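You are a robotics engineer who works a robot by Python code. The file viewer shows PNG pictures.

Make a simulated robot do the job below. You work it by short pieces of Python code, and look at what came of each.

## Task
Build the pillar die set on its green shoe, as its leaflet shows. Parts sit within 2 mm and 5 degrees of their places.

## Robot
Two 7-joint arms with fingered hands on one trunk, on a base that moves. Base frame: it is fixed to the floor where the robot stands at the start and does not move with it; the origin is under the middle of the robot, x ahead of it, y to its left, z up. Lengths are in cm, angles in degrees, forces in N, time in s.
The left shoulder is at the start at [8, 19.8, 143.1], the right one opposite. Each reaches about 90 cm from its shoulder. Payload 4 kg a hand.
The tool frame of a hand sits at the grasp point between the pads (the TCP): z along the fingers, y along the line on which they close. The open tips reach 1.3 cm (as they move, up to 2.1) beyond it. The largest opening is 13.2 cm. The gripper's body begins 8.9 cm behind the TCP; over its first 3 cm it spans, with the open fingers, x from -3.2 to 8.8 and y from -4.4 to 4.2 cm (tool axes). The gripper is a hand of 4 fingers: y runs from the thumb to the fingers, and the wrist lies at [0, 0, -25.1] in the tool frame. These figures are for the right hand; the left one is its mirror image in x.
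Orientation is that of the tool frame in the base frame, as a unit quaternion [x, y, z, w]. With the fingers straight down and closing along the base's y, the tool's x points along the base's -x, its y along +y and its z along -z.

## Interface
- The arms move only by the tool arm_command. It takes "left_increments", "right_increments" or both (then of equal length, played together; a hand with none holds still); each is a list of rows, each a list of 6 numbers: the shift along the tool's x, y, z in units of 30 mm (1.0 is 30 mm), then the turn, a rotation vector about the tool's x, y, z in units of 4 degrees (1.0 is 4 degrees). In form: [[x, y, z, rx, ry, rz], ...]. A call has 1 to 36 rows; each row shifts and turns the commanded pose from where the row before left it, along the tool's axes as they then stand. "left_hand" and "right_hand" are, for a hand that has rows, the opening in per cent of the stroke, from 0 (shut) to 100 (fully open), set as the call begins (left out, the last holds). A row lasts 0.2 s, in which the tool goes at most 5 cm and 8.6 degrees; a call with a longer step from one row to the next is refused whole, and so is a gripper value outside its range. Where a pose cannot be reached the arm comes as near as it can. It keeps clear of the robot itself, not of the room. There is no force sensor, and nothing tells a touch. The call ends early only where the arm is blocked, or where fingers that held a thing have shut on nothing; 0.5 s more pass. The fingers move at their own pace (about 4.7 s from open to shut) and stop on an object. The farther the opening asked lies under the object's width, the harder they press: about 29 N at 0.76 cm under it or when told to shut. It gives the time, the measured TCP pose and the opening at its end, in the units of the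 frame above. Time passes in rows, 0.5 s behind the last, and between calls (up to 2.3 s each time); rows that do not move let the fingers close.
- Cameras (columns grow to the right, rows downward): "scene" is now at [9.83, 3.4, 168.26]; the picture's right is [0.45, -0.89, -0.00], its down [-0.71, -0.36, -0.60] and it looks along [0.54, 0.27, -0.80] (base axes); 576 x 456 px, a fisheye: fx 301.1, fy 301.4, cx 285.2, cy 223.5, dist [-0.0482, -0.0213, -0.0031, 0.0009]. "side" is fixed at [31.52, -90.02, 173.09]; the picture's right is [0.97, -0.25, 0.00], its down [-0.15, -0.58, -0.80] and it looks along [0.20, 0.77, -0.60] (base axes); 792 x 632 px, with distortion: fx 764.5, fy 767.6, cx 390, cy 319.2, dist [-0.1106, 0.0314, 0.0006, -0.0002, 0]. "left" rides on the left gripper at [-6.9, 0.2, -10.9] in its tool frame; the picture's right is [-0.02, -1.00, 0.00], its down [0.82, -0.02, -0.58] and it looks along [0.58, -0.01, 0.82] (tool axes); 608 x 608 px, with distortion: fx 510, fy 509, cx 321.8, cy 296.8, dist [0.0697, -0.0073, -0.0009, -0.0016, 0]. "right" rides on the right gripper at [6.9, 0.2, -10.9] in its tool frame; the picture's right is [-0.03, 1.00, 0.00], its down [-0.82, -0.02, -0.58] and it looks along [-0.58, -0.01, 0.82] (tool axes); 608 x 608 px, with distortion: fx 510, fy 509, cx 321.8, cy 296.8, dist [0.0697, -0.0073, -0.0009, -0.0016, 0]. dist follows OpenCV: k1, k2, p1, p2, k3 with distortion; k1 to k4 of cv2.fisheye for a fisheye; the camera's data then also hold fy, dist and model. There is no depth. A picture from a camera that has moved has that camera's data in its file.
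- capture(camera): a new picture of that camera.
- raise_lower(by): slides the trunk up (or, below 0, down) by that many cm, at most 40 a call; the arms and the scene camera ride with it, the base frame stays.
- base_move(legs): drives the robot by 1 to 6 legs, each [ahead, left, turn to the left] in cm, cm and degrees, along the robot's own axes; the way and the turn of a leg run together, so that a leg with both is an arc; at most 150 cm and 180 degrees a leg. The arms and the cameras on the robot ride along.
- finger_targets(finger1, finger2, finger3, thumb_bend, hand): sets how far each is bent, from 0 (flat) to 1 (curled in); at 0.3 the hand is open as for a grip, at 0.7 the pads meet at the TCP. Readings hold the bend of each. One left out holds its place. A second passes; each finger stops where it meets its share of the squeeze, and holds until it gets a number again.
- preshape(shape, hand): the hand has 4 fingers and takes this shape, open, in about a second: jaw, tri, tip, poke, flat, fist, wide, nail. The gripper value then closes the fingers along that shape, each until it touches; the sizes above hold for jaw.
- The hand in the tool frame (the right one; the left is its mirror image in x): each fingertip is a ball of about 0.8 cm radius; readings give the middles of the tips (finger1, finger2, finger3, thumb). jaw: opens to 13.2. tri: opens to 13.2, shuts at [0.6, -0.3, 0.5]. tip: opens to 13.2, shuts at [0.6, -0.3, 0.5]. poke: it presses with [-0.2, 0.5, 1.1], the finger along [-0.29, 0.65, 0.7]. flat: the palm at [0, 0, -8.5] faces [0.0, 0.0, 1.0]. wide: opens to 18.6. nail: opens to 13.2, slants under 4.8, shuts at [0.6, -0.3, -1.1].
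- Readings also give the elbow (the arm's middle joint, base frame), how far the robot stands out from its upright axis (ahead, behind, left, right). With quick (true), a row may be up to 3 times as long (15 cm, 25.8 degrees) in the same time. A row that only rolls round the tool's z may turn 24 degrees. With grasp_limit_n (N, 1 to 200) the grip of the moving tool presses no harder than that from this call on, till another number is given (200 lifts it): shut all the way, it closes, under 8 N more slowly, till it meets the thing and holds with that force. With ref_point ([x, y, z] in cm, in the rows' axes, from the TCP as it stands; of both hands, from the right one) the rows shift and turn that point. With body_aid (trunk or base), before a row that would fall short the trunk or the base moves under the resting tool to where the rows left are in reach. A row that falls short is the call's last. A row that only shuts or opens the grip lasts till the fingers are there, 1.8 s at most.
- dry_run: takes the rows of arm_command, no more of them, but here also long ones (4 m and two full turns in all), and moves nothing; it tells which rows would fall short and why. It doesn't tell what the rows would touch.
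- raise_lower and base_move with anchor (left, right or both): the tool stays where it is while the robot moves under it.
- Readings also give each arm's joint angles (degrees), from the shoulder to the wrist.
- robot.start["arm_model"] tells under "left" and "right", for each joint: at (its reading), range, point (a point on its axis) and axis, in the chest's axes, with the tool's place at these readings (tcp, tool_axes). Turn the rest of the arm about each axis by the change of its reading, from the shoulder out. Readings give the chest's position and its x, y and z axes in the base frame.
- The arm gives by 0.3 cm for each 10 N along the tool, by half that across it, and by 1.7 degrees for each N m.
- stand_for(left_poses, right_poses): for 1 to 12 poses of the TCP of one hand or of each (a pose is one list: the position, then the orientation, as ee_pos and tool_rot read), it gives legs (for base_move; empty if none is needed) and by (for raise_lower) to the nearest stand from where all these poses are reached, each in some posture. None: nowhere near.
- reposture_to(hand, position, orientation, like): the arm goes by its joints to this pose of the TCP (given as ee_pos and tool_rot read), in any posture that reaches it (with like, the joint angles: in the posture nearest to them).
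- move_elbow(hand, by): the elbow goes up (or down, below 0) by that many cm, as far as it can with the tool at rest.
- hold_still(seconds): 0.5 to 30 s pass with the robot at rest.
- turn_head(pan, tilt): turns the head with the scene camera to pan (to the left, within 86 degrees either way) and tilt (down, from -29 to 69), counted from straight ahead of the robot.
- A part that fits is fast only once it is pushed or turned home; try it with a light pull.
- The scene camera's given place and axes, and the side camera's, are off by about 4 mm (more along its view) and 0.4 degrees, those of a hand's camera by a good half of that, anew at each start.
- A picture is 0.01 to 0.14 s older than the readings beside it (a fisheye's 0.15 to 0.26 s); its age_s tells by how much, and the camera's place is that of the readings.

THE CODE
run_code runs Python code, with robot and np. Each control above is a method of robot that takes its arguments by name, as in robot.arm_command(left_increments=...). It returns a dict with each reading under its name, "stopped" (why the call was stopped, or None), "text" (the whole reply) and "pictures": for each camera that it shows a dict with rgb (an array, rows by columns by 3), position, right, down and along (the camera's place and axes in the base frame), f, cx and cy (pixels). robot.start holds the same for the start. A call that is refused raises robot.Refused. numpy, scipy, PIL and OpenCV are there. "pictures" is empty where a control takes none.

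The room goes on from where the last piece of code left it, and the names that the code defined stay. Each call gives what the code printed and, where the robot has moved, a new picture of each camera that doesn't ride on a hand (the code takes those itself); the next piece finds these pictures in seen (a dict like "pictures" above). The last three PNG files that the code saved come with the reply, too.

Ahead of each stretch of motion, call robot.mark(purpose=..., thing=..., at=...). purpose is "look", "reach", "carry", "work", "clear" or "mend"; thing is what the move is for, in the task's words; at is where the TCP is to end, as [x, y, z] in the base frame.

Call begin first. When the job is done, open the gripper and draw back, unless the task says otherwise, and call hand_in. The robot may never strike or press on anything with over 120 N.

Request:
begin()

```text
The code runs in /workdir/runs/start0.
time_s: 0.0
left_ee_pos: [35.79, 28.7, 100.72]
left_tool_rot: [-0.001, 1.0, 0.001, 0.0]
left_finger_gap: 13.17
left_shape: jaw
left_bend: [0.3, 0.3, 0.3, 0.3]
left_fingertips: [[-1.87, 7.36, 0.49], [1.87, 7.4, 0.47], [1.81, -7.41, 0.56], [-1.85, -7.49, 0.52]]
left_joint angles: [17.9, -39.9, 65.9, 88.3, 63.1, -151.7, 135.2]
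left_elbow: [7.77, 19.81, 116.47]
right_ee_pos: [31.16, -6.0, 104.89]
right_tool_rot: [0.0, 1.0, 0.0, 0.0]
right_finger_gap: 13.19
right_shape: jaw
right_bend: [0.3, 0.3, 0.3, 0.3]
right_fingertips: [[1.73, 7.38, 0.51], [-1.78, 7.41, 0.54], [-1.8, -7.4, 0.51], [1.84, -7.44, 0.49]]
right_joint angles: [-30.6, -51.7, 80.0, 88.3, 110.9, 158.4, 51.4]
right_elbow: [6.35, -21.11, 119.76]
trunk travel left (down, up): [-84.0, 0.0]
robot x, y, heading: [0.21, 0.28, 0.2]
stands out: [45.3, 27.5, 37.1, 34.3]
chest position: [0.09, 0.04, 142.96]
chest axes: [[1.0, 0.0, -0.0008], [0.0, 1.0, -0.0003], [0.0008, 0.0003, 1.0]]
head pan, tilt: [26.6, 53.0]
at 0 s; pictures: scene, side
```

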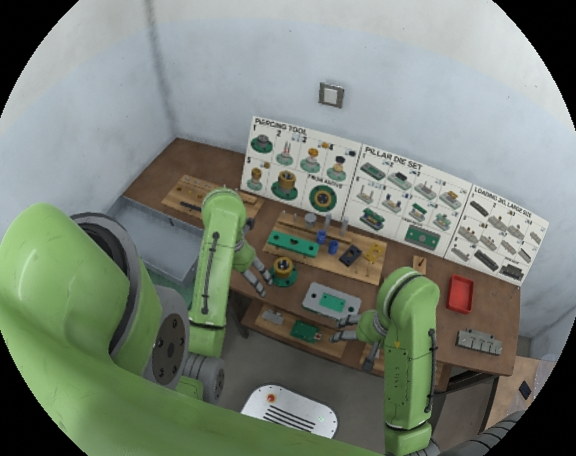

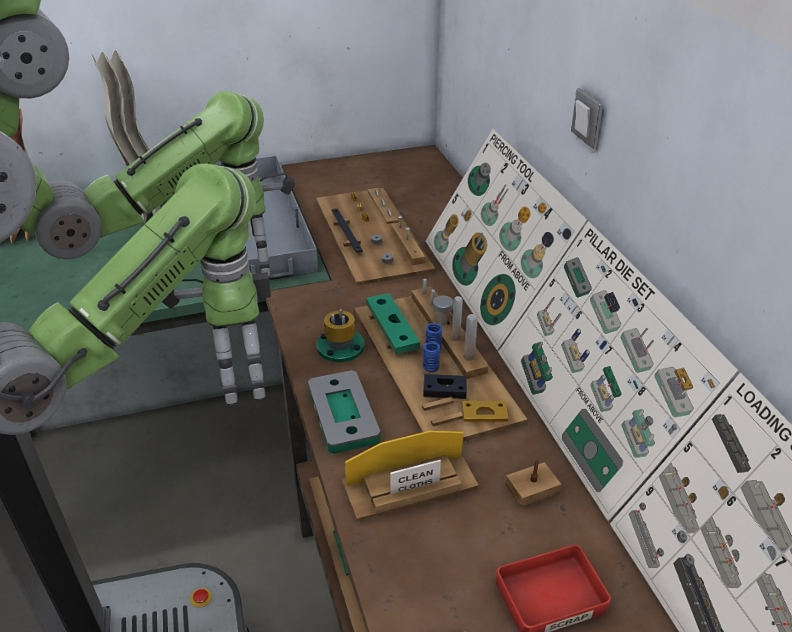

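```python
from PIL import Image
import cv2, json
print(robot.start.keys())
print(robot.start['arm_model'])
P={}
for c in ['scene','side','left','right']:
    r=robot.capture(camera=c)
    P[c]=r['pictures'][c]
    print(c,{k:v for k,v in P[c].items() if k!='rgb'})
def crop(p,box,s,name):
    im=Image.fromarray(p['rgb'] if isinstance(p,dict) else p).crop(box)
    im=im.resize((int(im.width*s),int(im.height*s)),Image.BICUBIC); im.save(name)
crop(P['side'],(500,200,760,540),4,'a.png')
crop(P['left'],(0,0,608,608),1.5,'b.png')
crop(P['right'],(0,0,608,608),1.5,'c.png')
```

```text
dict_keys(['stopped', 'text', 'time_s', 'left_ee_pos', 'left_tool_rot', 'left_finger_gap', 'left_shape', 'left_bend', 'left_fingertips', 'left_joint angles', 'left_elbow', 'right_ee_pos', 'right_tool_rot', 'right_finger_gap', 'right_shape', 'right_bend', 'right_fingertips', 'right_joint angles', 'right_elbow', 'trunk travel left (down, up)', 'robot x, y, heading', 'stands out', 'chest position', 'chest axes', 'head pan, tilt', 'pictures', 'arm_model'])
{'left': {'at': [17.92, -39.91, 65.86, 88.34, 63.15, -151.66, 135.23], 'range': [[-107.0, 107.0], [-66.0, 124.0], [-26.0, 95.0], [2.0, 147.0], [-164.0, 164.0], [-164.0, 164.0], [-172.0, 172.0]], 'point': [[7.88, 19.71, 10.03], [7.89, 19.71, 0.03], [-2.36, 16.4, -12.86], [7.73, 19.66, -26.38], [17.61, 22.86, -25.64], [35.59, 28.67, -17.09], [35.61, 28.69, -24.09]], 'axis': [[-0.0008, -0.0003, 1.0], [0.3078, -0.9515, 0.0], [0.3078, -0.9515, 0.0], [0.3078, -0.9515, 0.0], [-0.867, -0.2804, -0.412], [-0.6161, -0.6104, 0.4979], [-0.002, -0.0018, 1.0]], 'slides': [False, False, False, False, False, False, False], 'tcp': [35.64, 28.72, -42.23], 'tool_axes': [[-1.0, 0.0006, -0.002], [0.0006, 1.0, 0.0018], [0.002, 0.0018, -1.0]]}, 'right': {'at': [-30.56, -51.73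, 80.04, 88.25, 110.86, 158.43, 51.41], 'range': [[-107.0, 107.0], [-66.0, 124.0], [-26.0, 95.0], [2.0, 147.0], [-164.0, 164.0], [-164.0, 164.0], [-172.0, 172.0]], 'point': [[7.88, -19.8, 10.02], [7.89, -19.79, 0.01], [-3.46, -26.5, -10.4], [6.14, -20.83, -23.46], [15.05, -15.57, -22.31], [31.02, -6.14, -13.02], [31.03, -6.14, -20.02]], 'axis': [[0.0008, 0.0003, -1.0], [0.5084, -0.8611, 0.0001], [0.5084, -0.8611, 0.0001], [0.5084, -0.8611, 0.0001], [0.7699, 0.4546, 0.4479], [0.5405, 0.677, -0.4995], [0.0008, 0.0004, -1.0]], 'slides': [False, False, False, False, False, False, False], 'tcp': [31.04, -6.13, -38.15], 'tool_axes': [[-1.0, 0.0, -0.0008], [0.0, 1.0, 0.0004], [0.0008, 0.0004, -1.0]]}}
scene {'position': array([  9.83,   3.4 , 168.26]), 'right': array([ 4.473e-01, -8.944e-01, -1.000e-04]), 'down': array([-0.7145, -0.3573, -0.6015]), 'along': array([ 0.538 ,  0.2691, -0.7989]), 'f': 301.1, 'cx': 285.2, 'cy': 223.5, 'fy': 301.4, 'dist': array([-0.0482, -0.0213, -0.0031,  0.0009]), 'model': 'fisheye', 'age_s': 0.186}
side {'position': array([ 31.52, -90.02, 173.09]), 'right': array([ 0.9691, -0.2466,  0.    ]), 'down': array([-0.1486, -0.584 , -0.7981]), 'along': array([ 0.1968,  0.7734, -0.6026]), 'f': 764.5, 'cx': 390.0, 'cy': 319.2, 'fy': 767.6, 'dist': array([-0.1106,  0.0314,  0.0006, -0.0002,  0.    ]), 'model': 'radial', 'age_s': 0.088}
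left {'position': array([ 42.65,  28.95, 111.6 ]), 'right': array([ 0.0254, -0.9997, -0.002 ]), 'down': array([-0.8162, -0.0219,  0.5774]), 'along': array([-0.5772, -0.0131, -0.8165]), 'f': 510.0, 'cx': 321.8, 'cy': 296.8, 'fy': 509.0, 'dist': array([ 0.0697, -0.0073, -0.0009, -0.0016,  0.    ]), 'model': 'radial', 'age_s': 0.046}
right {'position': array([ 24.23,  -6.04, 115.69]), 'right': array([2.630e-02, 9.997e-01, 4.000e-04]), 'down': array([ 0.8164, -0.0216,  0.5772]), 'along': array([ 0.577 , -0.0149, -0.8167]), 'f': 510.0, 'cx': 321.8, 'cy': 296.8, 'fy': 509.0, 'dist': array([ 0.0697, -0.0073, -0.0009, -0.0016,  0.    ]), 'model': 'radial', 'age_s': 0.041}
at 0 s; pictures: a.png, b.png, c.png
```

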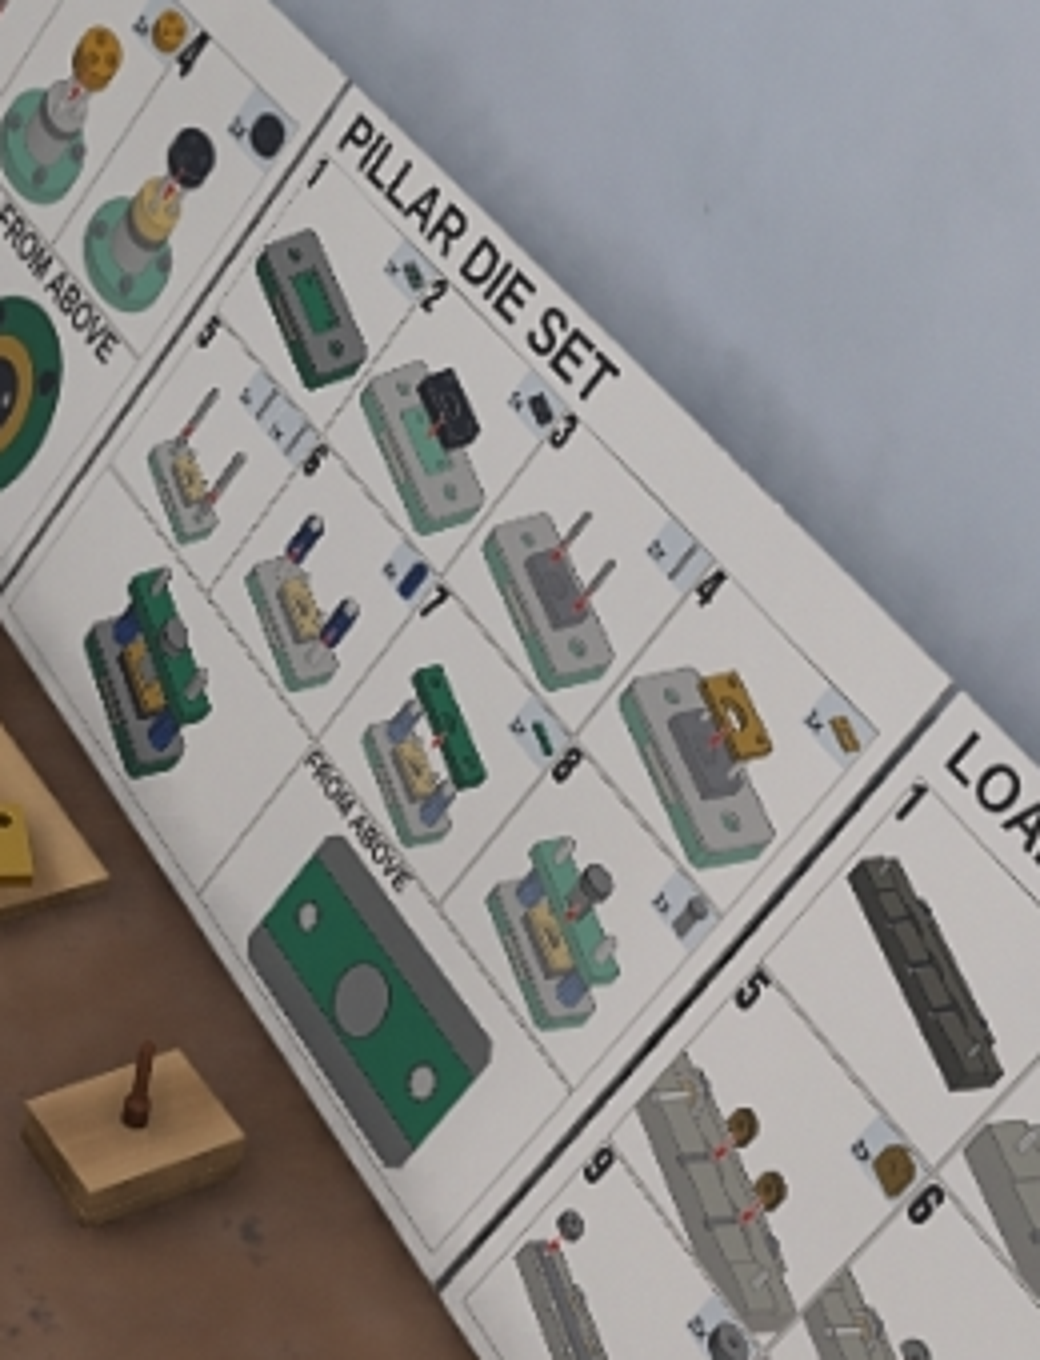

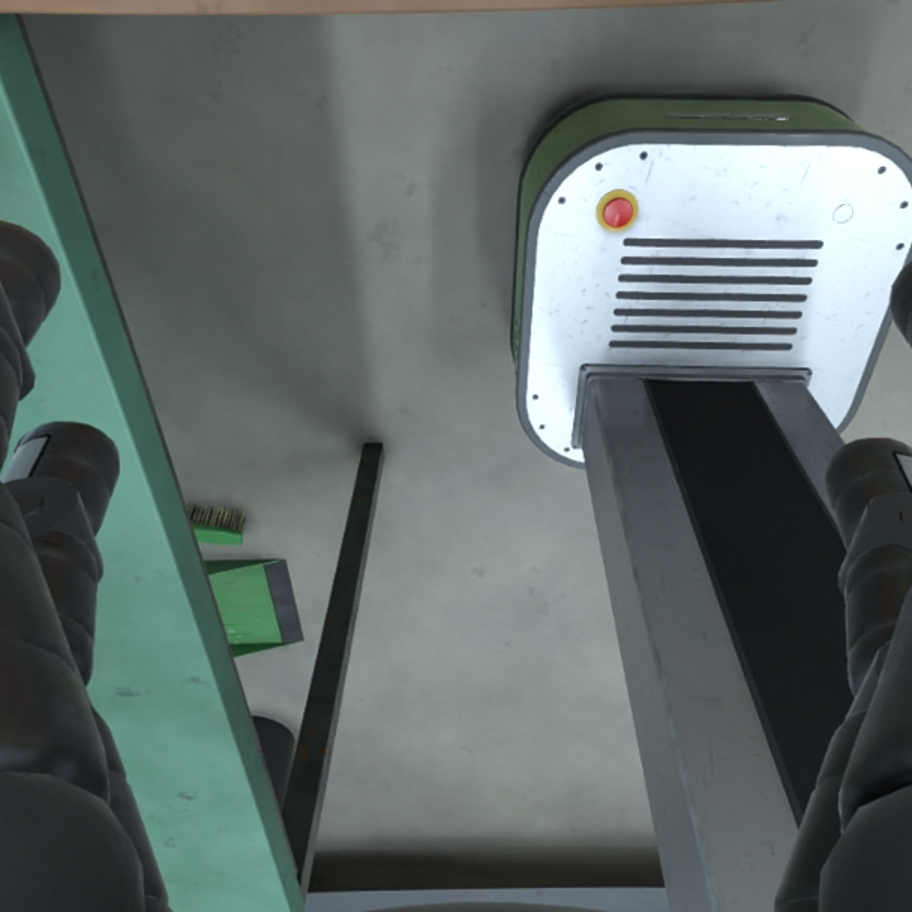

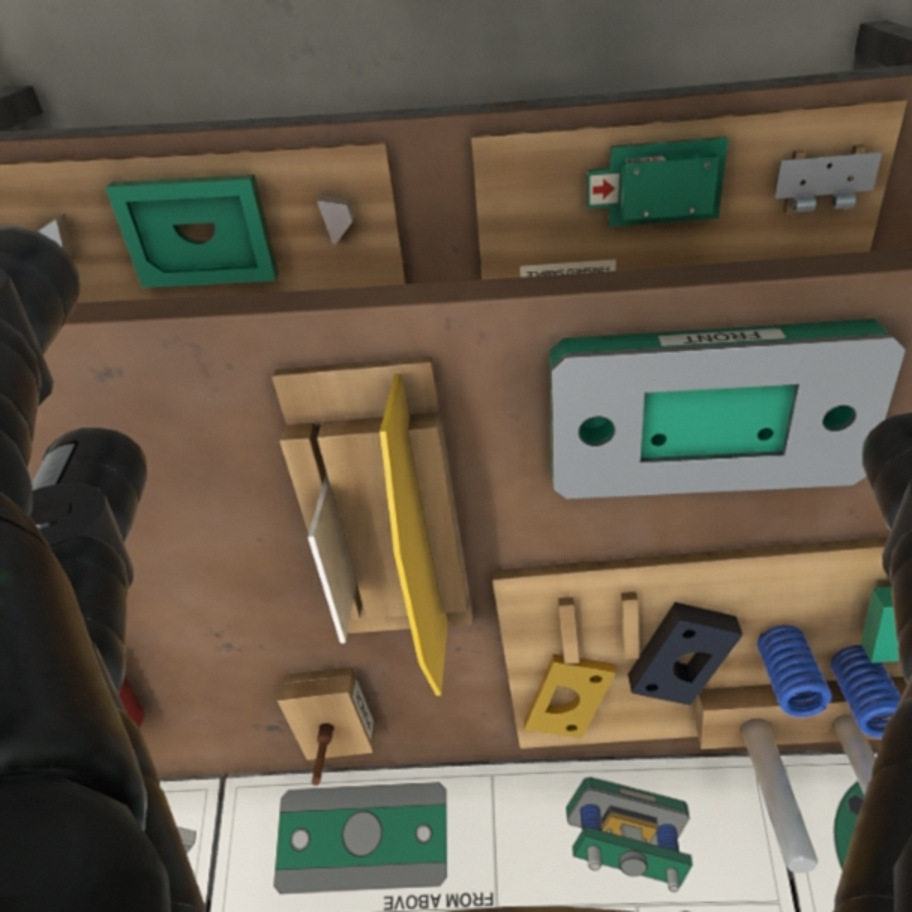

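```python
crop(P['side'],(290,260,550,470),5,'a.png')
crop(P['scene'],(250,190,410,340),7,'b.png')
crop(P['scene'],(340,135,490,265),8,'c.png')
```

```text
at 0 s; pictures: a.png, b.png, c.png
```

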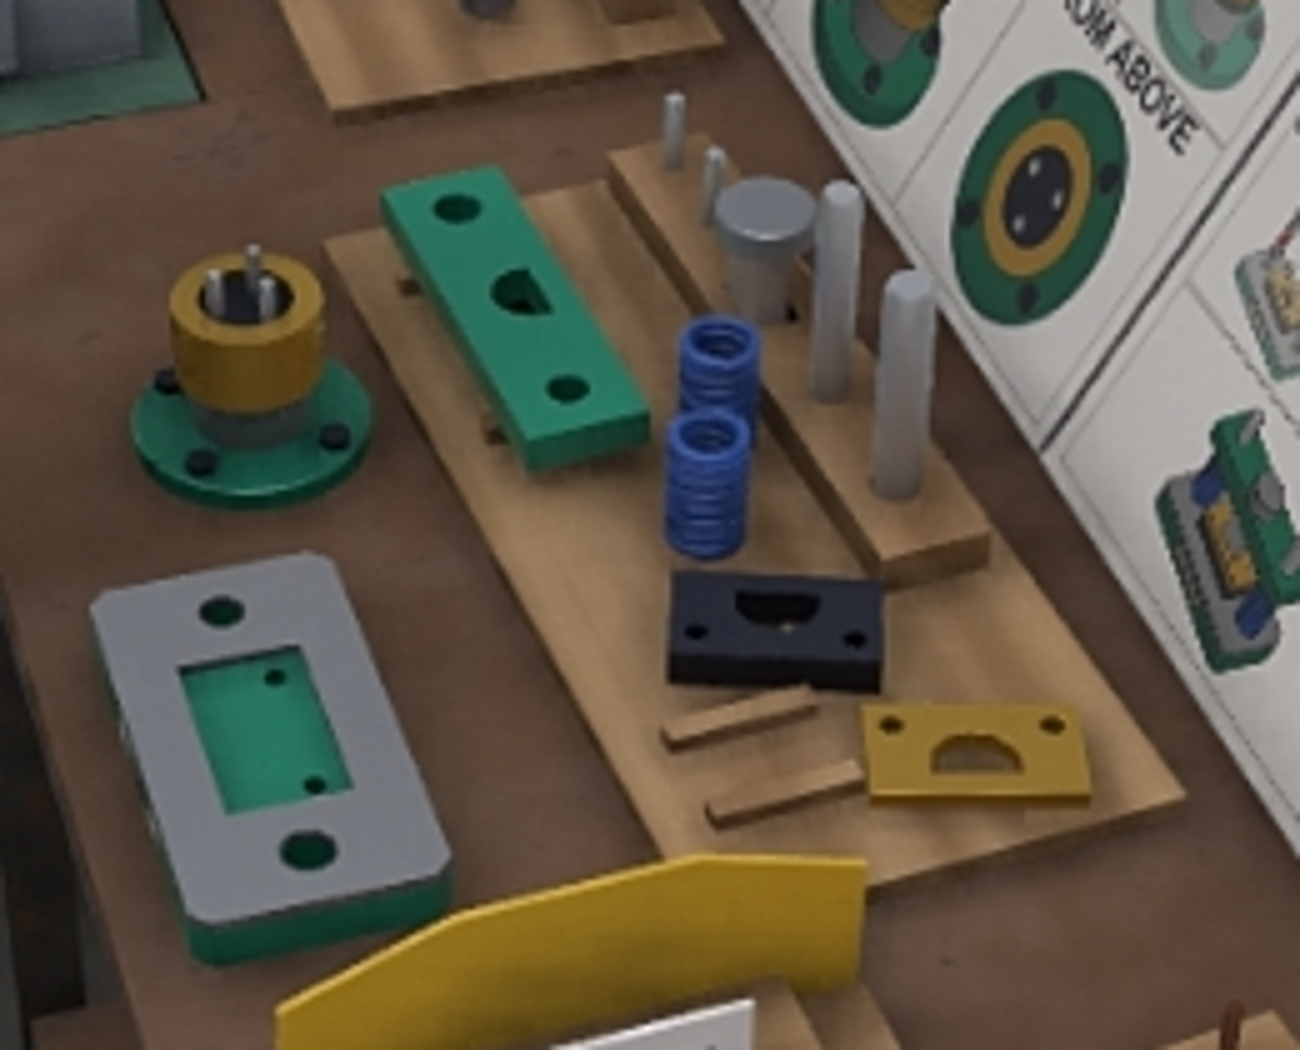

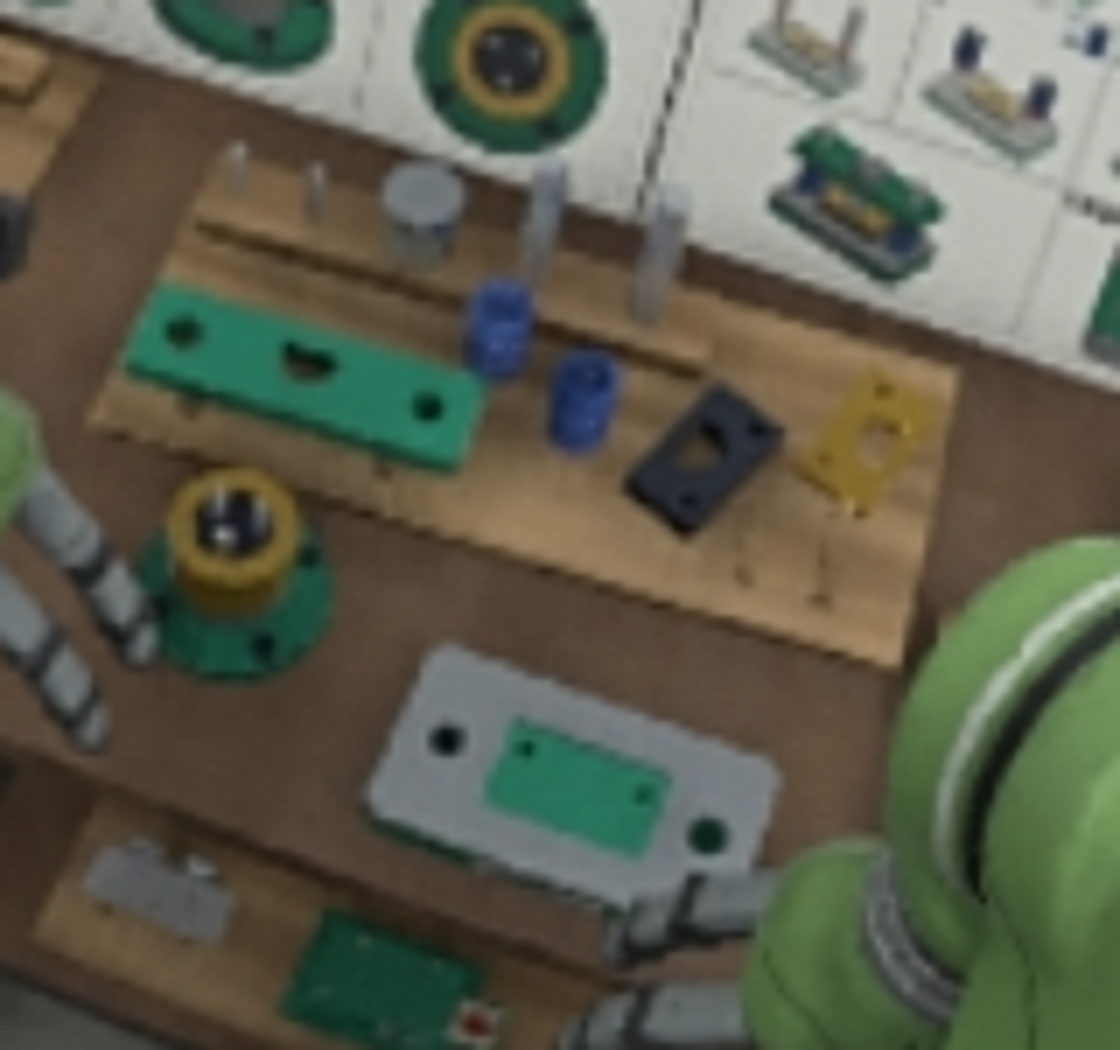

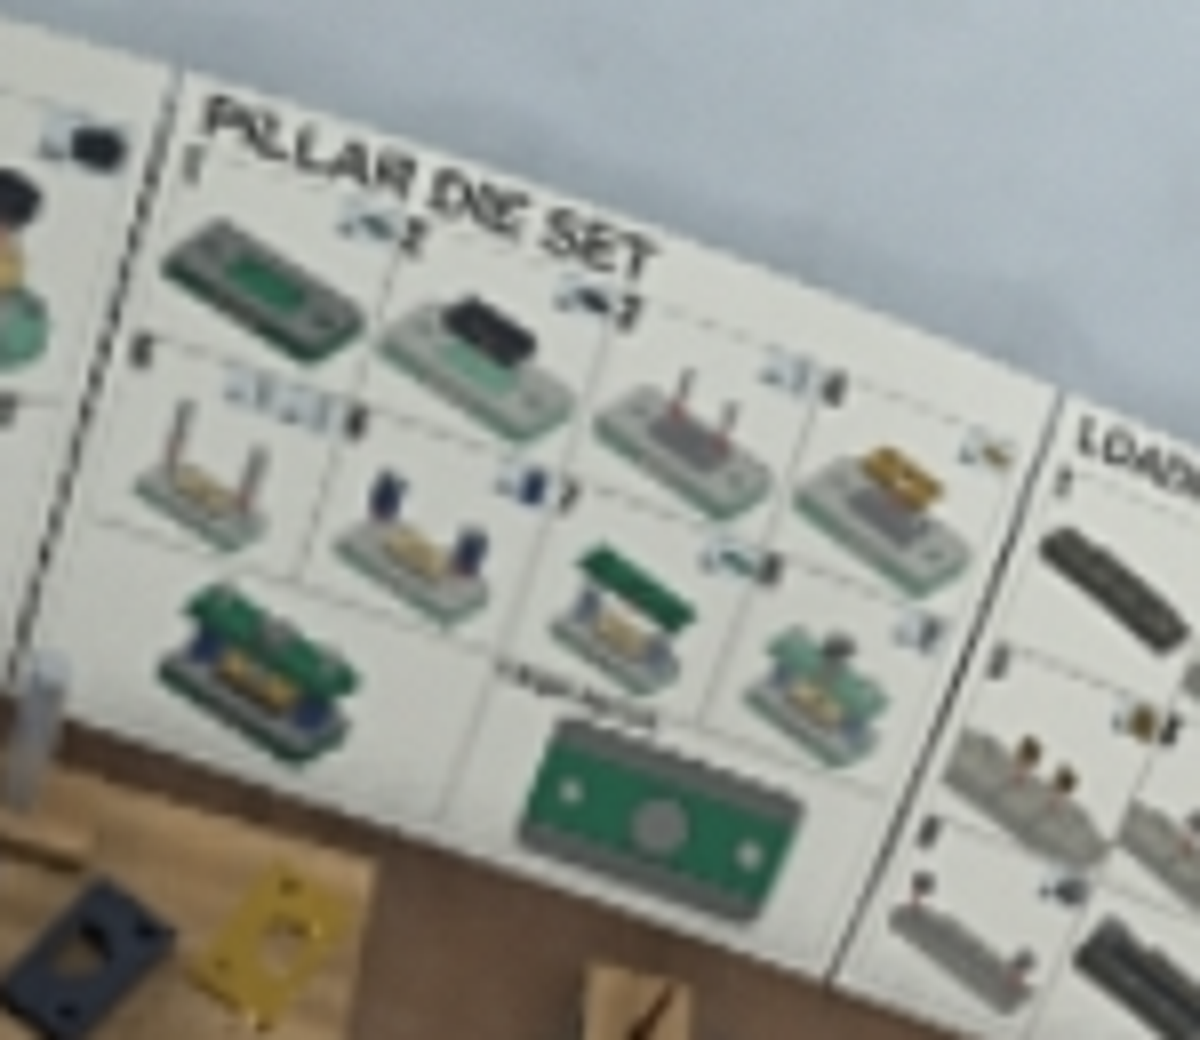

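```python
from scipy.spatial.transform import Rotation as Rot
from scipy.optimize import least_squares
from PIL import ImageDraw
def cap(c,n=6):
    acc=None
    for i in range(n):
        r=robot.capture(camera=c); p=r['pictures'][c]
        acc=p['rgb'].astype(float) if acc is None else acc+p['rgb']
    p=dict(p); p['rgb']=np.clip(acc/n+.5,0,255).astype(np.uint8); p['fl']=acc/n
    return p
def Rc(p):
    M=np.array([p['right'],p['down'],p['along']],float)
    u,s,vt=np.linalg.svd(M); return u@vt
def Kc(p): return np.array([[p['f'],0,p['cx']],[0,p['fy'],p['cy']],[0,0,1.]])
def proj(p,X):
    X=np.atleast_2d(np.array(X,float)); c=(X-p['position'])@Rc(p).T
    x=c[:,0]/c[:,2]; y=c[:,1]/c[:,2]; d=p['dist']
    if p['model']=='fisheye':
        r=np.hypot(x,y)+1e-12; t=np.arctan(r); td=t*(1+d[0]*t**2+d[1]*t**4+d[2]*t**6+d[3]*t**8); xd=x*td/r; yd=y*td/r
    else:
        r2=x*x+y*y; k=1+d[0]*r2+d[1]*r2**2+d[4]*r2**3
        xd=x*k+2*d[2]*x*y+d[3]*(r2+2*x*x); yd=y*k+d[2]*(r2+2*y*y)+2*d[3]*x*y
    return np.c_[p['f']*xd+p['cx'],p['fy']*yd+p['cy']]
def ray(p,uv):
    uv=np.array(uv,float).reshape(-1,1,2)
    if p['model']=='fisheye': n=cv2.fisheye.undistortPoints(uv,Kc(p),np.array(p['dist'],float))
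    else: n=cv2.undistortPointsIter(uv,Kc(p),np.array(p['dist'],float),None,None,(3,50,1e-9))
    n=n.reshape(-1,2); d=np.c_[n,np.ones(len(n))]@Rc(p)
    return d/np.linalg.norm(d,axis=1)[:,None]
def onz(p,uv,z):
    d=ray(p,uv); t=(z-p['position'][2])/d[:,2]; return (p['position']+d*t[:,None]).squeeze()
def tri(*obs):
    A=np.zeros((3,3)); b=np.zeros(3); L=[]
    for p,uv in obs:
        d=ray(p,uv)[0]; M=np.eye(3)-np.outer(d,d); A+=M; b+=M@p['position']; L.append((M,p['position']))
    X=np.linalg.solve(A,b); return X,[round(float(np.linalg.norm(M@(X-o))),2) for M,o in L]
def view(p,box,s,name,pts=None,lines=None,grid=None,gamma=1.0):
    a=p['fl'] if 'fl' in p else p['rgb'].astype(float)
    a=255*(np.clip(a,0,255)/255)**gamma
    im=Image.fromarray(a.astype(np.uint8)).crop(box); im=im.resize((int(im.width*s),int(im.height*s)),Image.BICUBIC)
    d=ImageDraw.Draw(im); T=lambda q:((q[0]-box[0]+.5)*s,(q[1]-box[1]+.5)*s)
    if grid:
        for u in range(-(-box[0]//grid)*grid,box[2],grid):
            x=T((u,0))[0]; d.line([(x,0),(x,8)],fill=(255,255,0)); d.text((x+2,8),str(u),fill=(255,255,0))
        for v in range(-(-box[1]//grid)*grid,box[3],grid):
            y=T((0,v))[1]; d.line([(0,y),(8,y)],fill=(255,255,0)); d.text((10,y-4),str(v),fill=(255,255,0))
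    if pts is not None:
        for q in pts:
            x,y=T(q); d.line([(x-4,y),(x+4,y)],fill=(255,0,0)); d.line([(x,y-4),(x,y+4)],fill=(255,0,0))
    if lines is not None:
        for l in lines: d.line([T(q) for q in l],fill=(255,0,0))
    im.save(name)
def px(box,s,x,y): return (box[0]+x/s-.5,box[1]+y/s-.5)
np.set_printoptions(precision=2,suppress=True,linewidth=150)
S0=cap('side',10); C0=cap('scene',10); R0=cap('right',10)
sd=lambda x,y:(S0,px((290,260),5,x,y)); sc=lambda x,y:(C0,px((250,190),7,x,y)); rr=lambda x,y:(R0,px((0,0),1.5,x,y))
for n,o in dict(holeL=[sd(221,611),sc(447,739),rr(839,417)],holeR=[sd(308,850),sc(707,835),rr(596,431)],
  dL=[sd(275,678),sc(525,748),rr(765,434)],dR=[sd(314,786),sc(643,794),rr(658,439)],
  die1=[sd(695,631),sc(688,500),rr(689,633)],die2=[sd(855,638),sc(757,430),rr(652,687)],
  st1=[sd(890,724),sc(825,464),rr(596,679)],st2=[sd(1052,724),sc(883,388),rr(572,727)],
  pilB=[sd(910,283),sc(672,198),rr(803,862)],pilS=[sd(842,192),sc(551,172)],
  sp1=[sd(709,432),sc(590,372),rr(808,700)],sp2=[sd(720,339),sc(502,300)],
  punch=[sd(765,205),sc(423,190)],dw1=[sd(674,97),sc(237,148)],dw2=[sd(715,152),sc(318,168)],
  tp1=[sd(457,208),sc(183,331)],tp2=[sd(567,388),sc(428,406)],
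  trayc=[sd(1186,795),sc(958,370),rr(520,748)]).items():
    print(n,*tri(*o))
view(R0,(330,190,608,520),4,'a.png',grid=20)
```

```text
holeL [47.14 12.22 81.36] [0.06, 0.08, 0.03]
holeR [47.67 -0.4  81.43] [0.06, 0.16, 0.16]
dL [48.45  8.84 80.85] [0.1, 0.12, 0.08]
dR [48.59  3.06 80.94] [0.06, 0.1, 0.09]
die1 [63.27  6.49 81.88] [0.14, 0.22, 0.22]
die2 [68.59  4.65 81.93] [0.08, 0.26, 0.27]
st1 [68.66  0.87 81.2 ] [0.08, 0.22, 0.22]
st2 [74.18 -0.56 81.21] [0.11, 0.25, 0.23]
pilB [72.68 12.32 91.34] [0.11, 0.27, 0.29]
pilS [71.99 18.48 90.94] [0.16, 0.16]
sp1 [65.7  13.22 85.22] [0.16, 0.16, 0.08]
sp2 [67.8  18.73 85.  ] [0.18, 0.18]
punch [71.29 24.57 86.46] [0.1, 0.1]
dw1 [70.55 34.53 85.11] [0.1, 0.1]
dw2 [71.04 30.2  85.26] [0.15, 0.15]
tp1 [60.88 32.64 82.52] [0.07, 0.07]
tp2 [62.12 19.99 82.72] [0.09, 0.09]
trayc [77.79 -4.23 80.38] [0.1, 0.39, 0.38]
at 0 s; pictures: a.png
```

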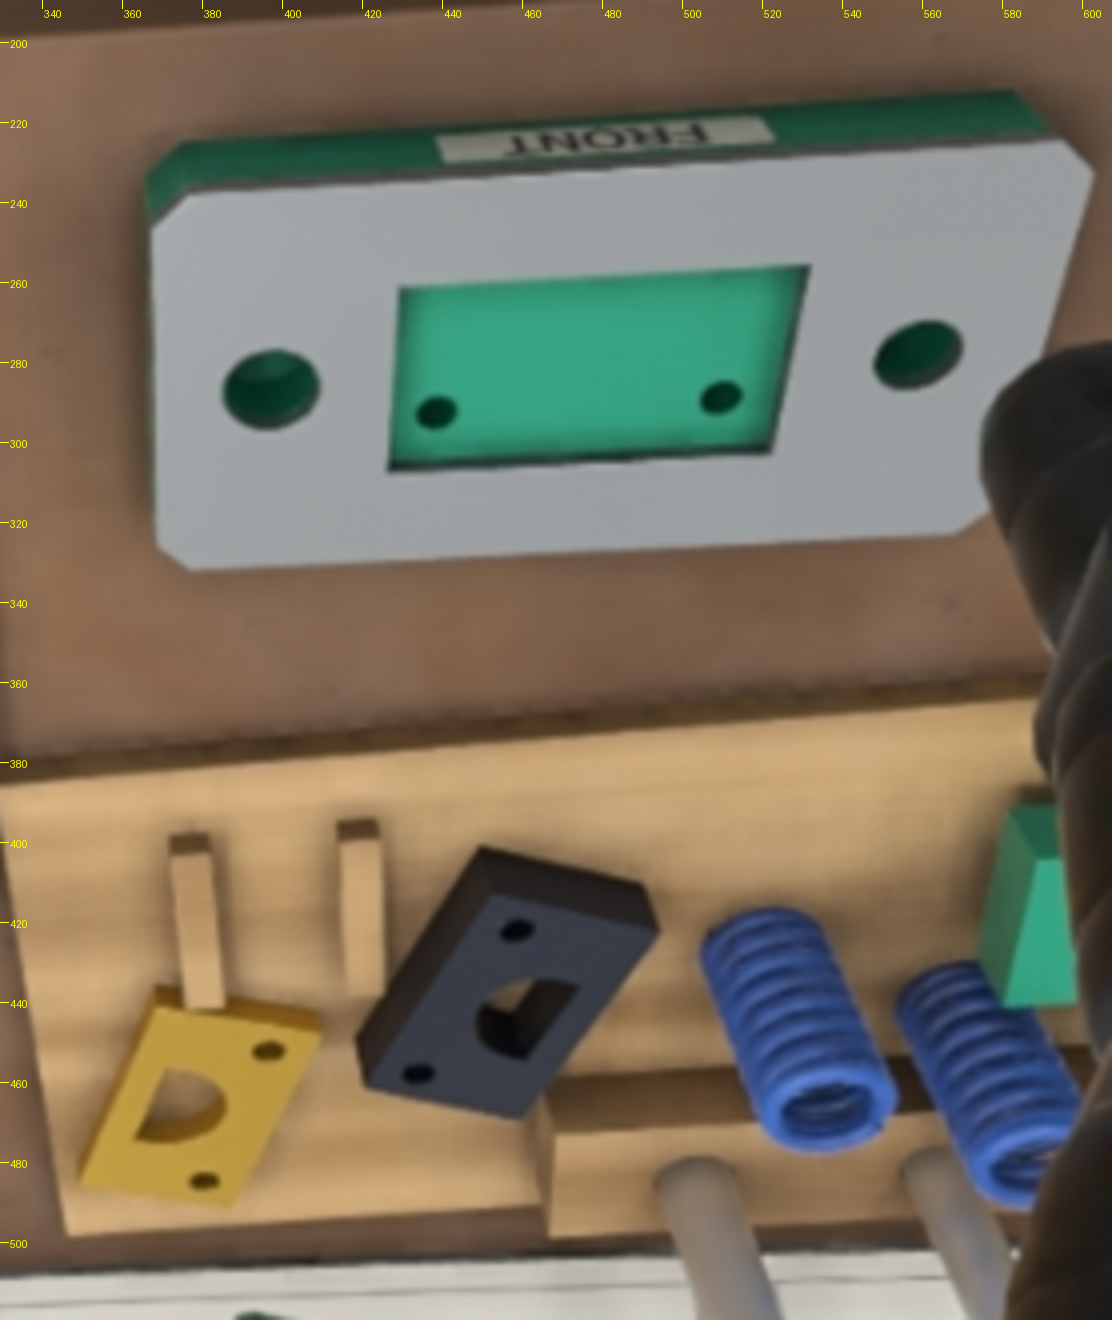

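```python
L0=cap('left',4)
# leaflet corners
for n,o in dict(TL=[(S0,px((500,200),4,352,82)),(C0,px((340,135),8,180,70))],
  TR=[(S0,px((500,200),4,950,685)),(C0,px((340,135),8,1058,388))],
  BR=[(S0,px((500,200),4,438,1283)),(C0,px((340,135),8,828,982))],
  estop=[(S0,(201,596)),(C0,(271,398)),(L0,(412,140))]).items(): print(n,*tri(*o))
print('table edge',onz(R0,[(100,213),(550,181)],79.0))
print('table edge side',onz(S0,[(268,295),(350,620)],79.0))
TL=tri((S0,px((500,200),4,352,82)),(C0,px((340,135),8,180,70)))[0]
TR=tri((S0,px((500,200),4,950,685)),(C0,px((340,135),8,1058,388)))[0]
BR=tri((S0,px((500,200),4,438,1283)),(C0,px((340,135),8,828,982)))[0]
def rect(p,O,ex,ey,W,H,res,name=None,gamma=1):
    u,v=np.meshgrid(np.arange(int(W*res))/res,np.arange(int(H*res))/res)
    X=np.array(O)+u.reshape(-1,1)*np.array(ex)+v.reshape(-1,1)*np.array(ey); q=proj(p,X).astype(np.float32)
    im=cv2.remap(p['fl'].astype(np.float32),q[:,0].reshape(u.shape),q[:,1].reshape(u.shape),cv2.INTER_CUBIC)
    im=(255*(np.clip(im,0,255)/255)**gamma).astype(np.uint8)
    if name: Image.fromarray(im).save(name)
    return im
ex=(TR-TL); W=np.linalg.norm(ex); ex/=W; ey=BR-TR; H=np.linalg.norm(ey); ey/=H
rect(S0,TL,ex,ey,W,H,32,'a.png',0.8)
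view(S0,(0,0,792,632),1.6,'b.png',gamma=.7)
view(S0,(405,270,490,380),11,'c.png',grid=10,gamma=.8)
```

```text
TL [ 94.95  16.14 105.79] [0.08, 0.08]
TR [ 96.95 -26.54 105.89] [0.24, 0.24]
BR [ 81.81 -27.53  79.85] [0.01, 0.01]
estop [14.22 12.91 24.33] [0.33, 0.34, 0.05]
table edge [[ 41.71 -23.74  79.  ]
 [ 39.98  10.67  79.  ]]
table edge side [[ 39.08  45.46  79.  ]
 [ 40.32 -33.4   79.  ]]
at 0 s; pictures: a.png, b.png, c.png
```

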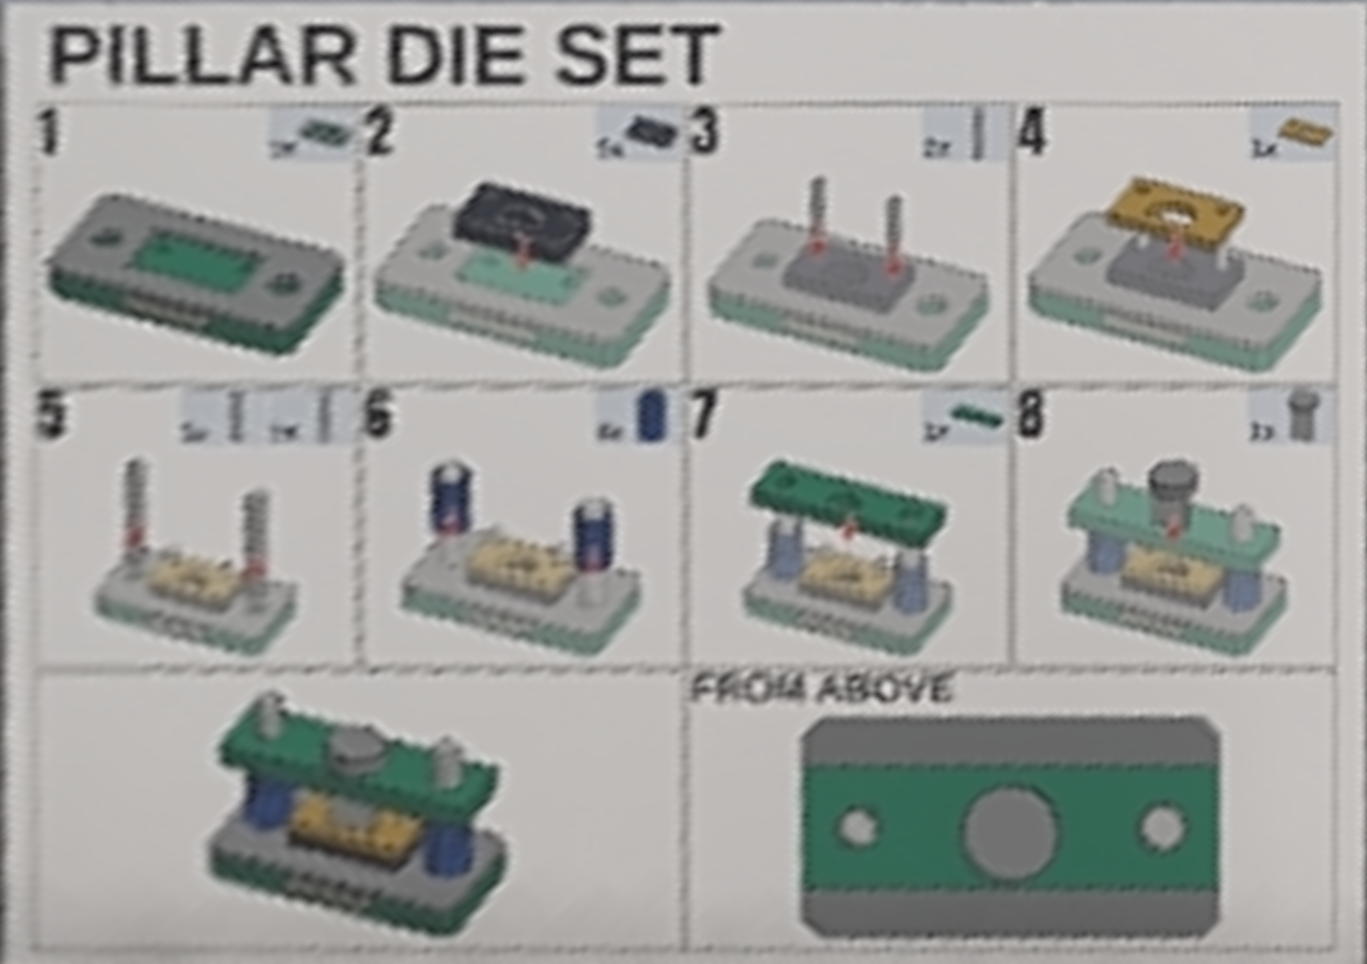

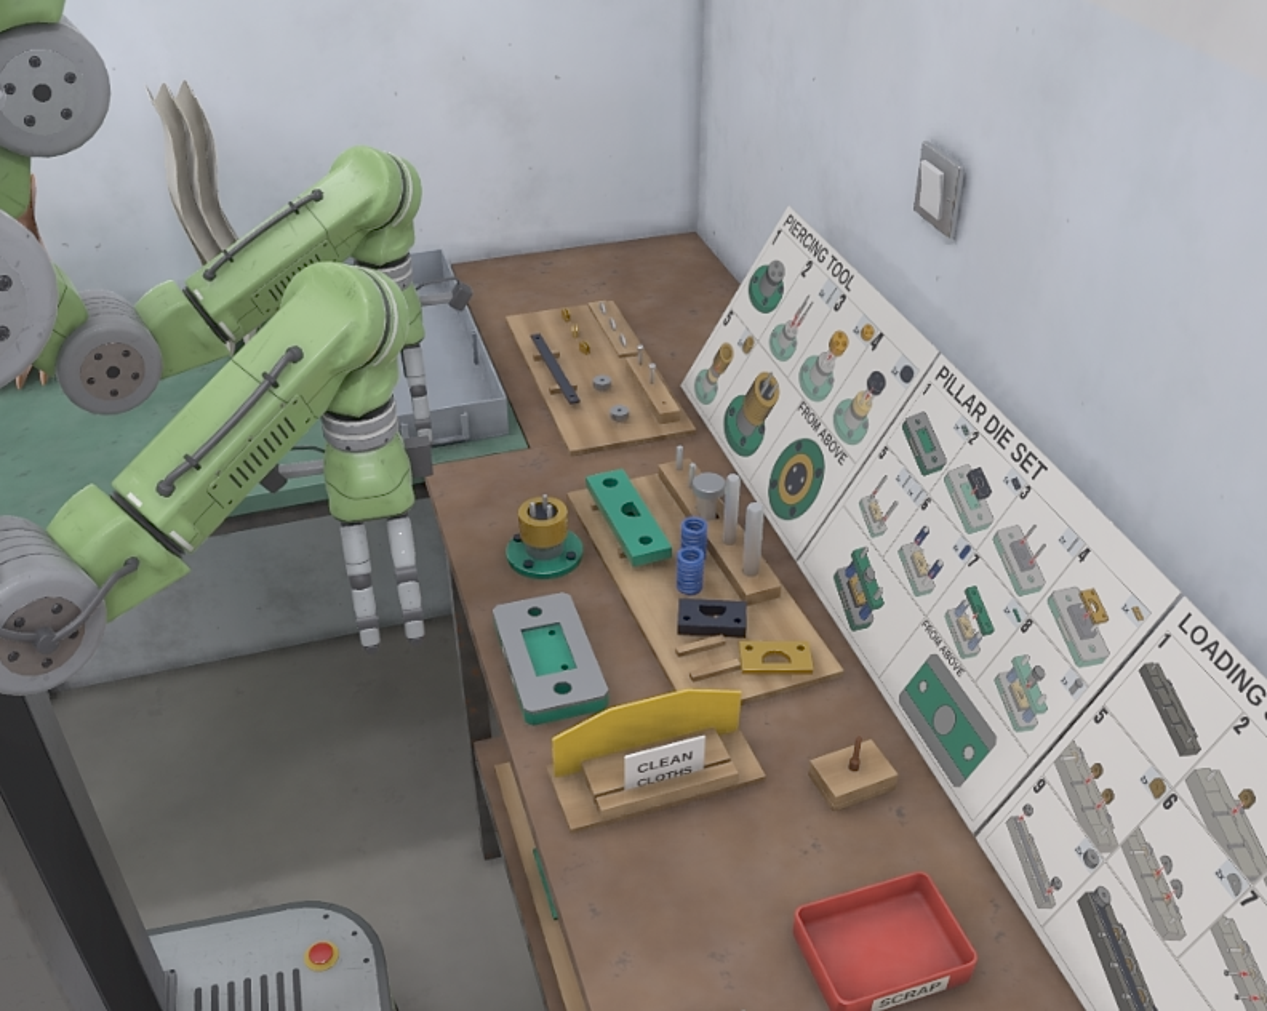

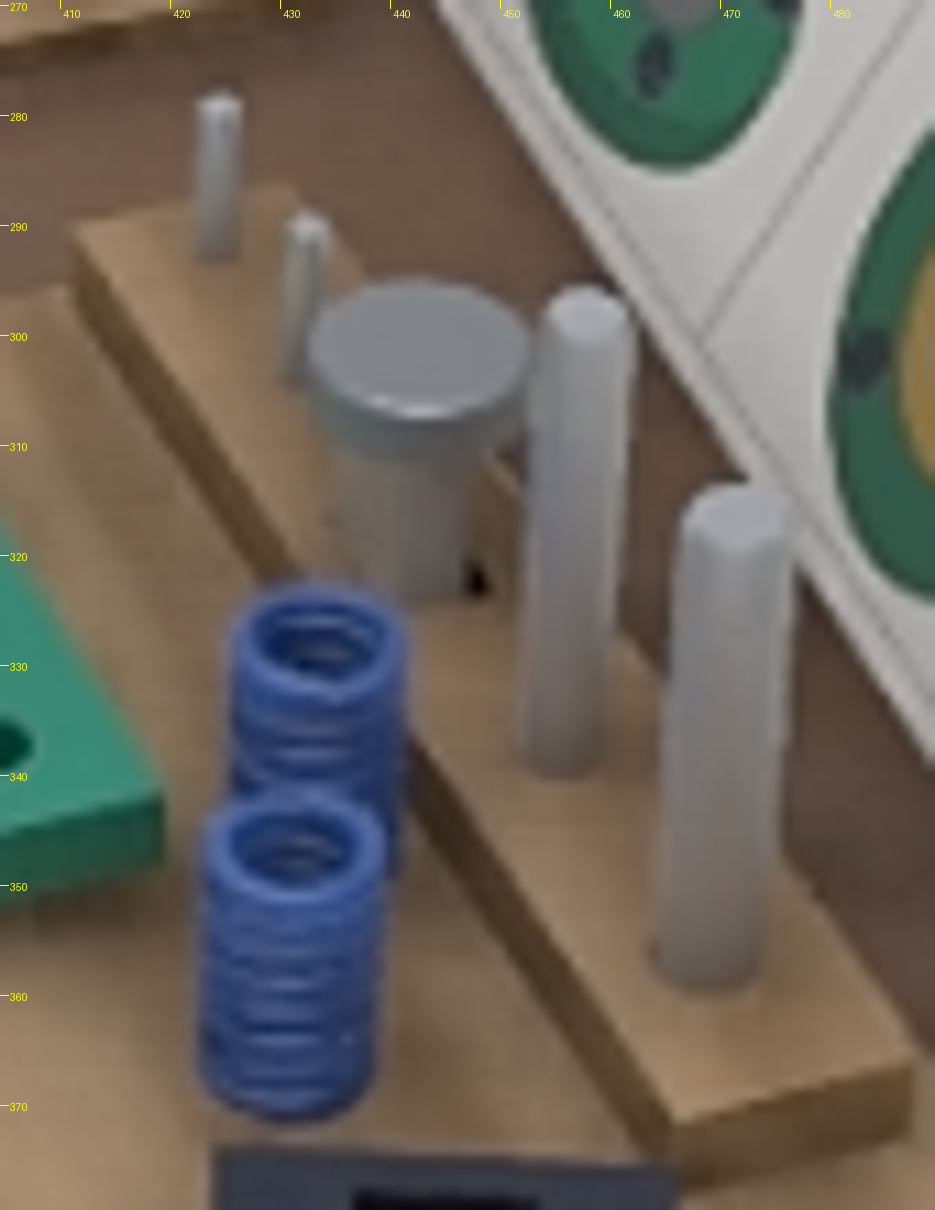

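```python
AM=robot.start['arm_model']
def fk(h,q):
    m=AM[h]; R=np.eye(3); t=np.zeros(3)
    for i in range(7):
        Ri=Rot.from_rotvec(np.radians(q[i]-m['at'][i])*np.array(m['axis'][i])/np.linalg.norm(m['axis'][i])).as_matrix(); p=np.array(m['point'][i])
        t=t+R@(p-Ri@p); R=R@Ri
    return R@np.array(m['tcp'])+t, R@np.array(m['tool_axes']).T
D0=np.diag([-1.,1,-1])
def RY(psi): return Rot.from_euler('z',psi,degrees=True).as_matrix()@D0
def ik(h,pos,R,chest,q0=None,free7=True):
    m=AM[h]; q0=np.array(m['at'] if q0 is None else q0,float); lo,hi=np.array(m['range']).T.copy()
    if free7: lo[6]=-999; hi[6]=999
    def f(q):
        p,Rr=fk(h,q); return np.r_[p+chest-pos,30*Rot.from_matrix(Rr@R.T).as_rotvec(),.001*(q-q0)]
    s=least_squares(f,np.clip(q0,lo+.01,hi-.01),bounds=(lo,hi)); return s.x,np.linalg.norm(s.fun[:6])
for ch in [np.array([15,0,135.]),np.array([18,0,143.])]:
  print(ch)
  for h,n,p,psi in [('right','die',(66.3,6.6,81.5),-19),('right','shoe',(47.4,6,82.5),92),('right','str',(71,-1,81.5),-14),('right','shoe',(47.4,6,84),-88),
    ('left','dw',(70.5,34.5,85),0),('left','shoe',(48,9,85),0),('left','shoe',(48,9,85),90),('left','shoe',(48,9,85),-90),('left','pil',(72.7,12.3,90),0),('left','shoeL',(47,12.2,97),0),('left','shoeR',(47.7,-.4,97),0),('left','tp',(61.5,26.3,82),95),('left','tp',(61.5,26.3,82),-85),('left','die',(66.3,6.6,81.5),-19),('left','str',(71,-1,81.5),-14),('right','pil',(72.7,12.3,90),0),('right','sp',(65.7,13.2,84),0),('right','tp',(61.5,26.3,82),95)]:
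    q,e=ik(h,np.array(p),RY(psi),ch); print(h,n,psi,q.round(0),round(e,2))
print('shelf',tri((S0,(297,463)),(R0,(600,44)))) 
print('yellow',tri(sd(697,857),rr(424,668)),tri(sd(457,915),rr(398,565)),tri(sd(865,860),rr(439,694)),tri(sd(280,1013),rr(384,433)))
print('piercing',tri(sd(253,247),sc(238,487)))
print('plate on shelf',tri(sc(475,1022),rr(603,188)))
print('base front',onz(L0,[(470,87)],23),onz(L0,[(470,65)],5))
```

```text
[ 15.   0. 135.]
right die -19 [-31.  20.  27.  44. 145. 110. 105.] 0.0
right shoe 92 [-46. -25.  58.  65. 139. 120.   4.] 0.0
right str -14 [-21.  22.  25.  41. 145. 108.  91.] 0.0
right shoe -88 [-46. -17.  40.  81. 132. 132. 176.] 0.0
left dw 0 [  17.   16.   31.   51.   41. -120.  114.] 0.0
left shoe 0 [ -23.  -41.   55.   88.   46. -129.  159.] 0.0
left shoe 90 [ -23.  -48.   67.   79.   42. -122.  245.] 0.0
left shoe -90 [ -23.  -34.   43.   97.   50. -135.   74.] 0.0
left pil 0 [  -8.   15.   38.   51.   47. -130.  146.] 0.0
left shoeL 0 [ -17.  -60.   85.   89.   63. -151.  170.] 0.0
left shoeR 0 [ -39.  -45.   89.   69.   61. -149.  190.] 0.0
left tp 95 [  10.  -15.   51.   60.   40. -119.  216.] 0.0
left tp -85 [  10.   -8.   35.   74.   44. -125.   39.] 0.0
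left die -19 [ -17.    4.   35.   56.   39. -117.  127.] 0.0
left str -14 [ -23.   25.   22.   41.   34. -107.  134.] 0.0
right pil 0 [-33.  47.  13.  31. 144. 111.  87.] 0.0
right sp 0 [-38.  29.  22.  39. 145. 110.  92.] 0.0
right tp 95 [-50.  65. -12.  19. 156.  83.  21.] 1.26
[ 18.   0. 143.]
right die -19 [-33.  20.  19.  39. 152.  93. 114.] 0.0
right shoe 92 [-50. -23.  47.  62. 148. 103.  16.] 0.0
right str -14 [-23.  22.  18.  37. 153.  92.  99.] 0.0
right shoe -88 [-50. -19.  37.  73. 144. 111. 192.] 0.0
left dw 0 [  18.   12.   25.   49.   33. -105.  105.] 0.0
left shoe 0 [ -26.  -40.   45.   85.   35. -109.  151.] 0.0
left shoe 90 [ -26.  -45.   53.   79.   34. -106.  240.] 0.0
left shoe -90 [ -26.  -37.   38.   90.   37. -112.   62.] 0.0
left pil 0 [  -9.    9.   33.   52.   39. -116.  138.] 0.0
left shoeL 0 [ -20.  -53.   60.  100.   51. -136.  161.] 0.0
left shoeR 0 [ -43.  -41.   67.   81.   51. -136.  184.] 0.0
left tp 95 [  10.  -15.   41.   60.   32. -103.  207.] 0.0
left tp -85 [  10.  -11.   30.   68.   34. -106.   28.] 0.0
left die -19 [ -18.    3.   28.   53.   31. -100.  120.] 0.0
left str -14 [-25.  26.  14.  37.  27. -91. 128.] 0.0
right pil 0 [-34.  44.   8.  29. 151.  97.  95.] 0.0
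right sp 0 [-40.  30.  15.  34. 152.  94. 102.] 0.0
right tp 95 [-52.  58. -12.  19. 160.  72.  27.] 3.05
shelf (array([38.91, 29.57, 42.51]), [1.41, 1.41])
yellow (array([ 58.11, -10.23,  88.37]), [0.16, 0.16]) (array([ 50.29, -10.94,  88.49]), [0.13, 0.13]) (array([63.79, -9.75, 86.03]), [0.07, 0.07]) (array([ 44.53, -11.24,  85.79]), [0.05, 0.05])
piercing (array([51.16, 24.7 , 88.06]), [0.18, 0.18])
plate on shelf (array([51.81,  7.07, 25.82]), [0.17, 0.17])
base front [22.49  4.47 23.  ] [22.28  0.31  5.  ]
at 0 s; pictures: none, as the robot has not moved
```

```python
from scipy.ndimage import map_coordinates, gaussian_filter
a=rect(R0,(54,17,81.4),(0,-1,0),(-1,0,0),22,13,50,'a.png')
a=rect(R0,(73,13,81.9),(0,-1,0),(-1,0,0),12,13,50,gamma=.6); b=rect(S0,(73,13,81.9),(0,-1,0),(-1,0,0),12,13,50,gamma=.6)
Image.fromarray(np.hstack([a,b])).save('b.png')
a=rect(R0,(77,5,81.2),(0,-1,0),(-1,0,0),12,13,50,gamma=.8); b=rect(S0,(77,5,81.2),(0,-1,0),(-1,0,0),12,13,50,gamma=.8)
Image.fromarray(np.hstack([a,b])).save('c.png')
print(robot.stand_for(left_poses=[[70.5,34.5,84,0,1,0,0],[72.7,12.3,90,0,1,0,0],[47,0,98,0,1,0,0]],right_poses=[[66.3,6.6,81,0,1,0,0],[71,-1,81,0,1,0,0]]))
```

```text
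{'stopped': None, 'text': 'legs: None\nby: None', 'legs': None, 'by': None, 'pictures': {}}
at 0 s; pictures: scene, side, a.png, b.png, c.png
```

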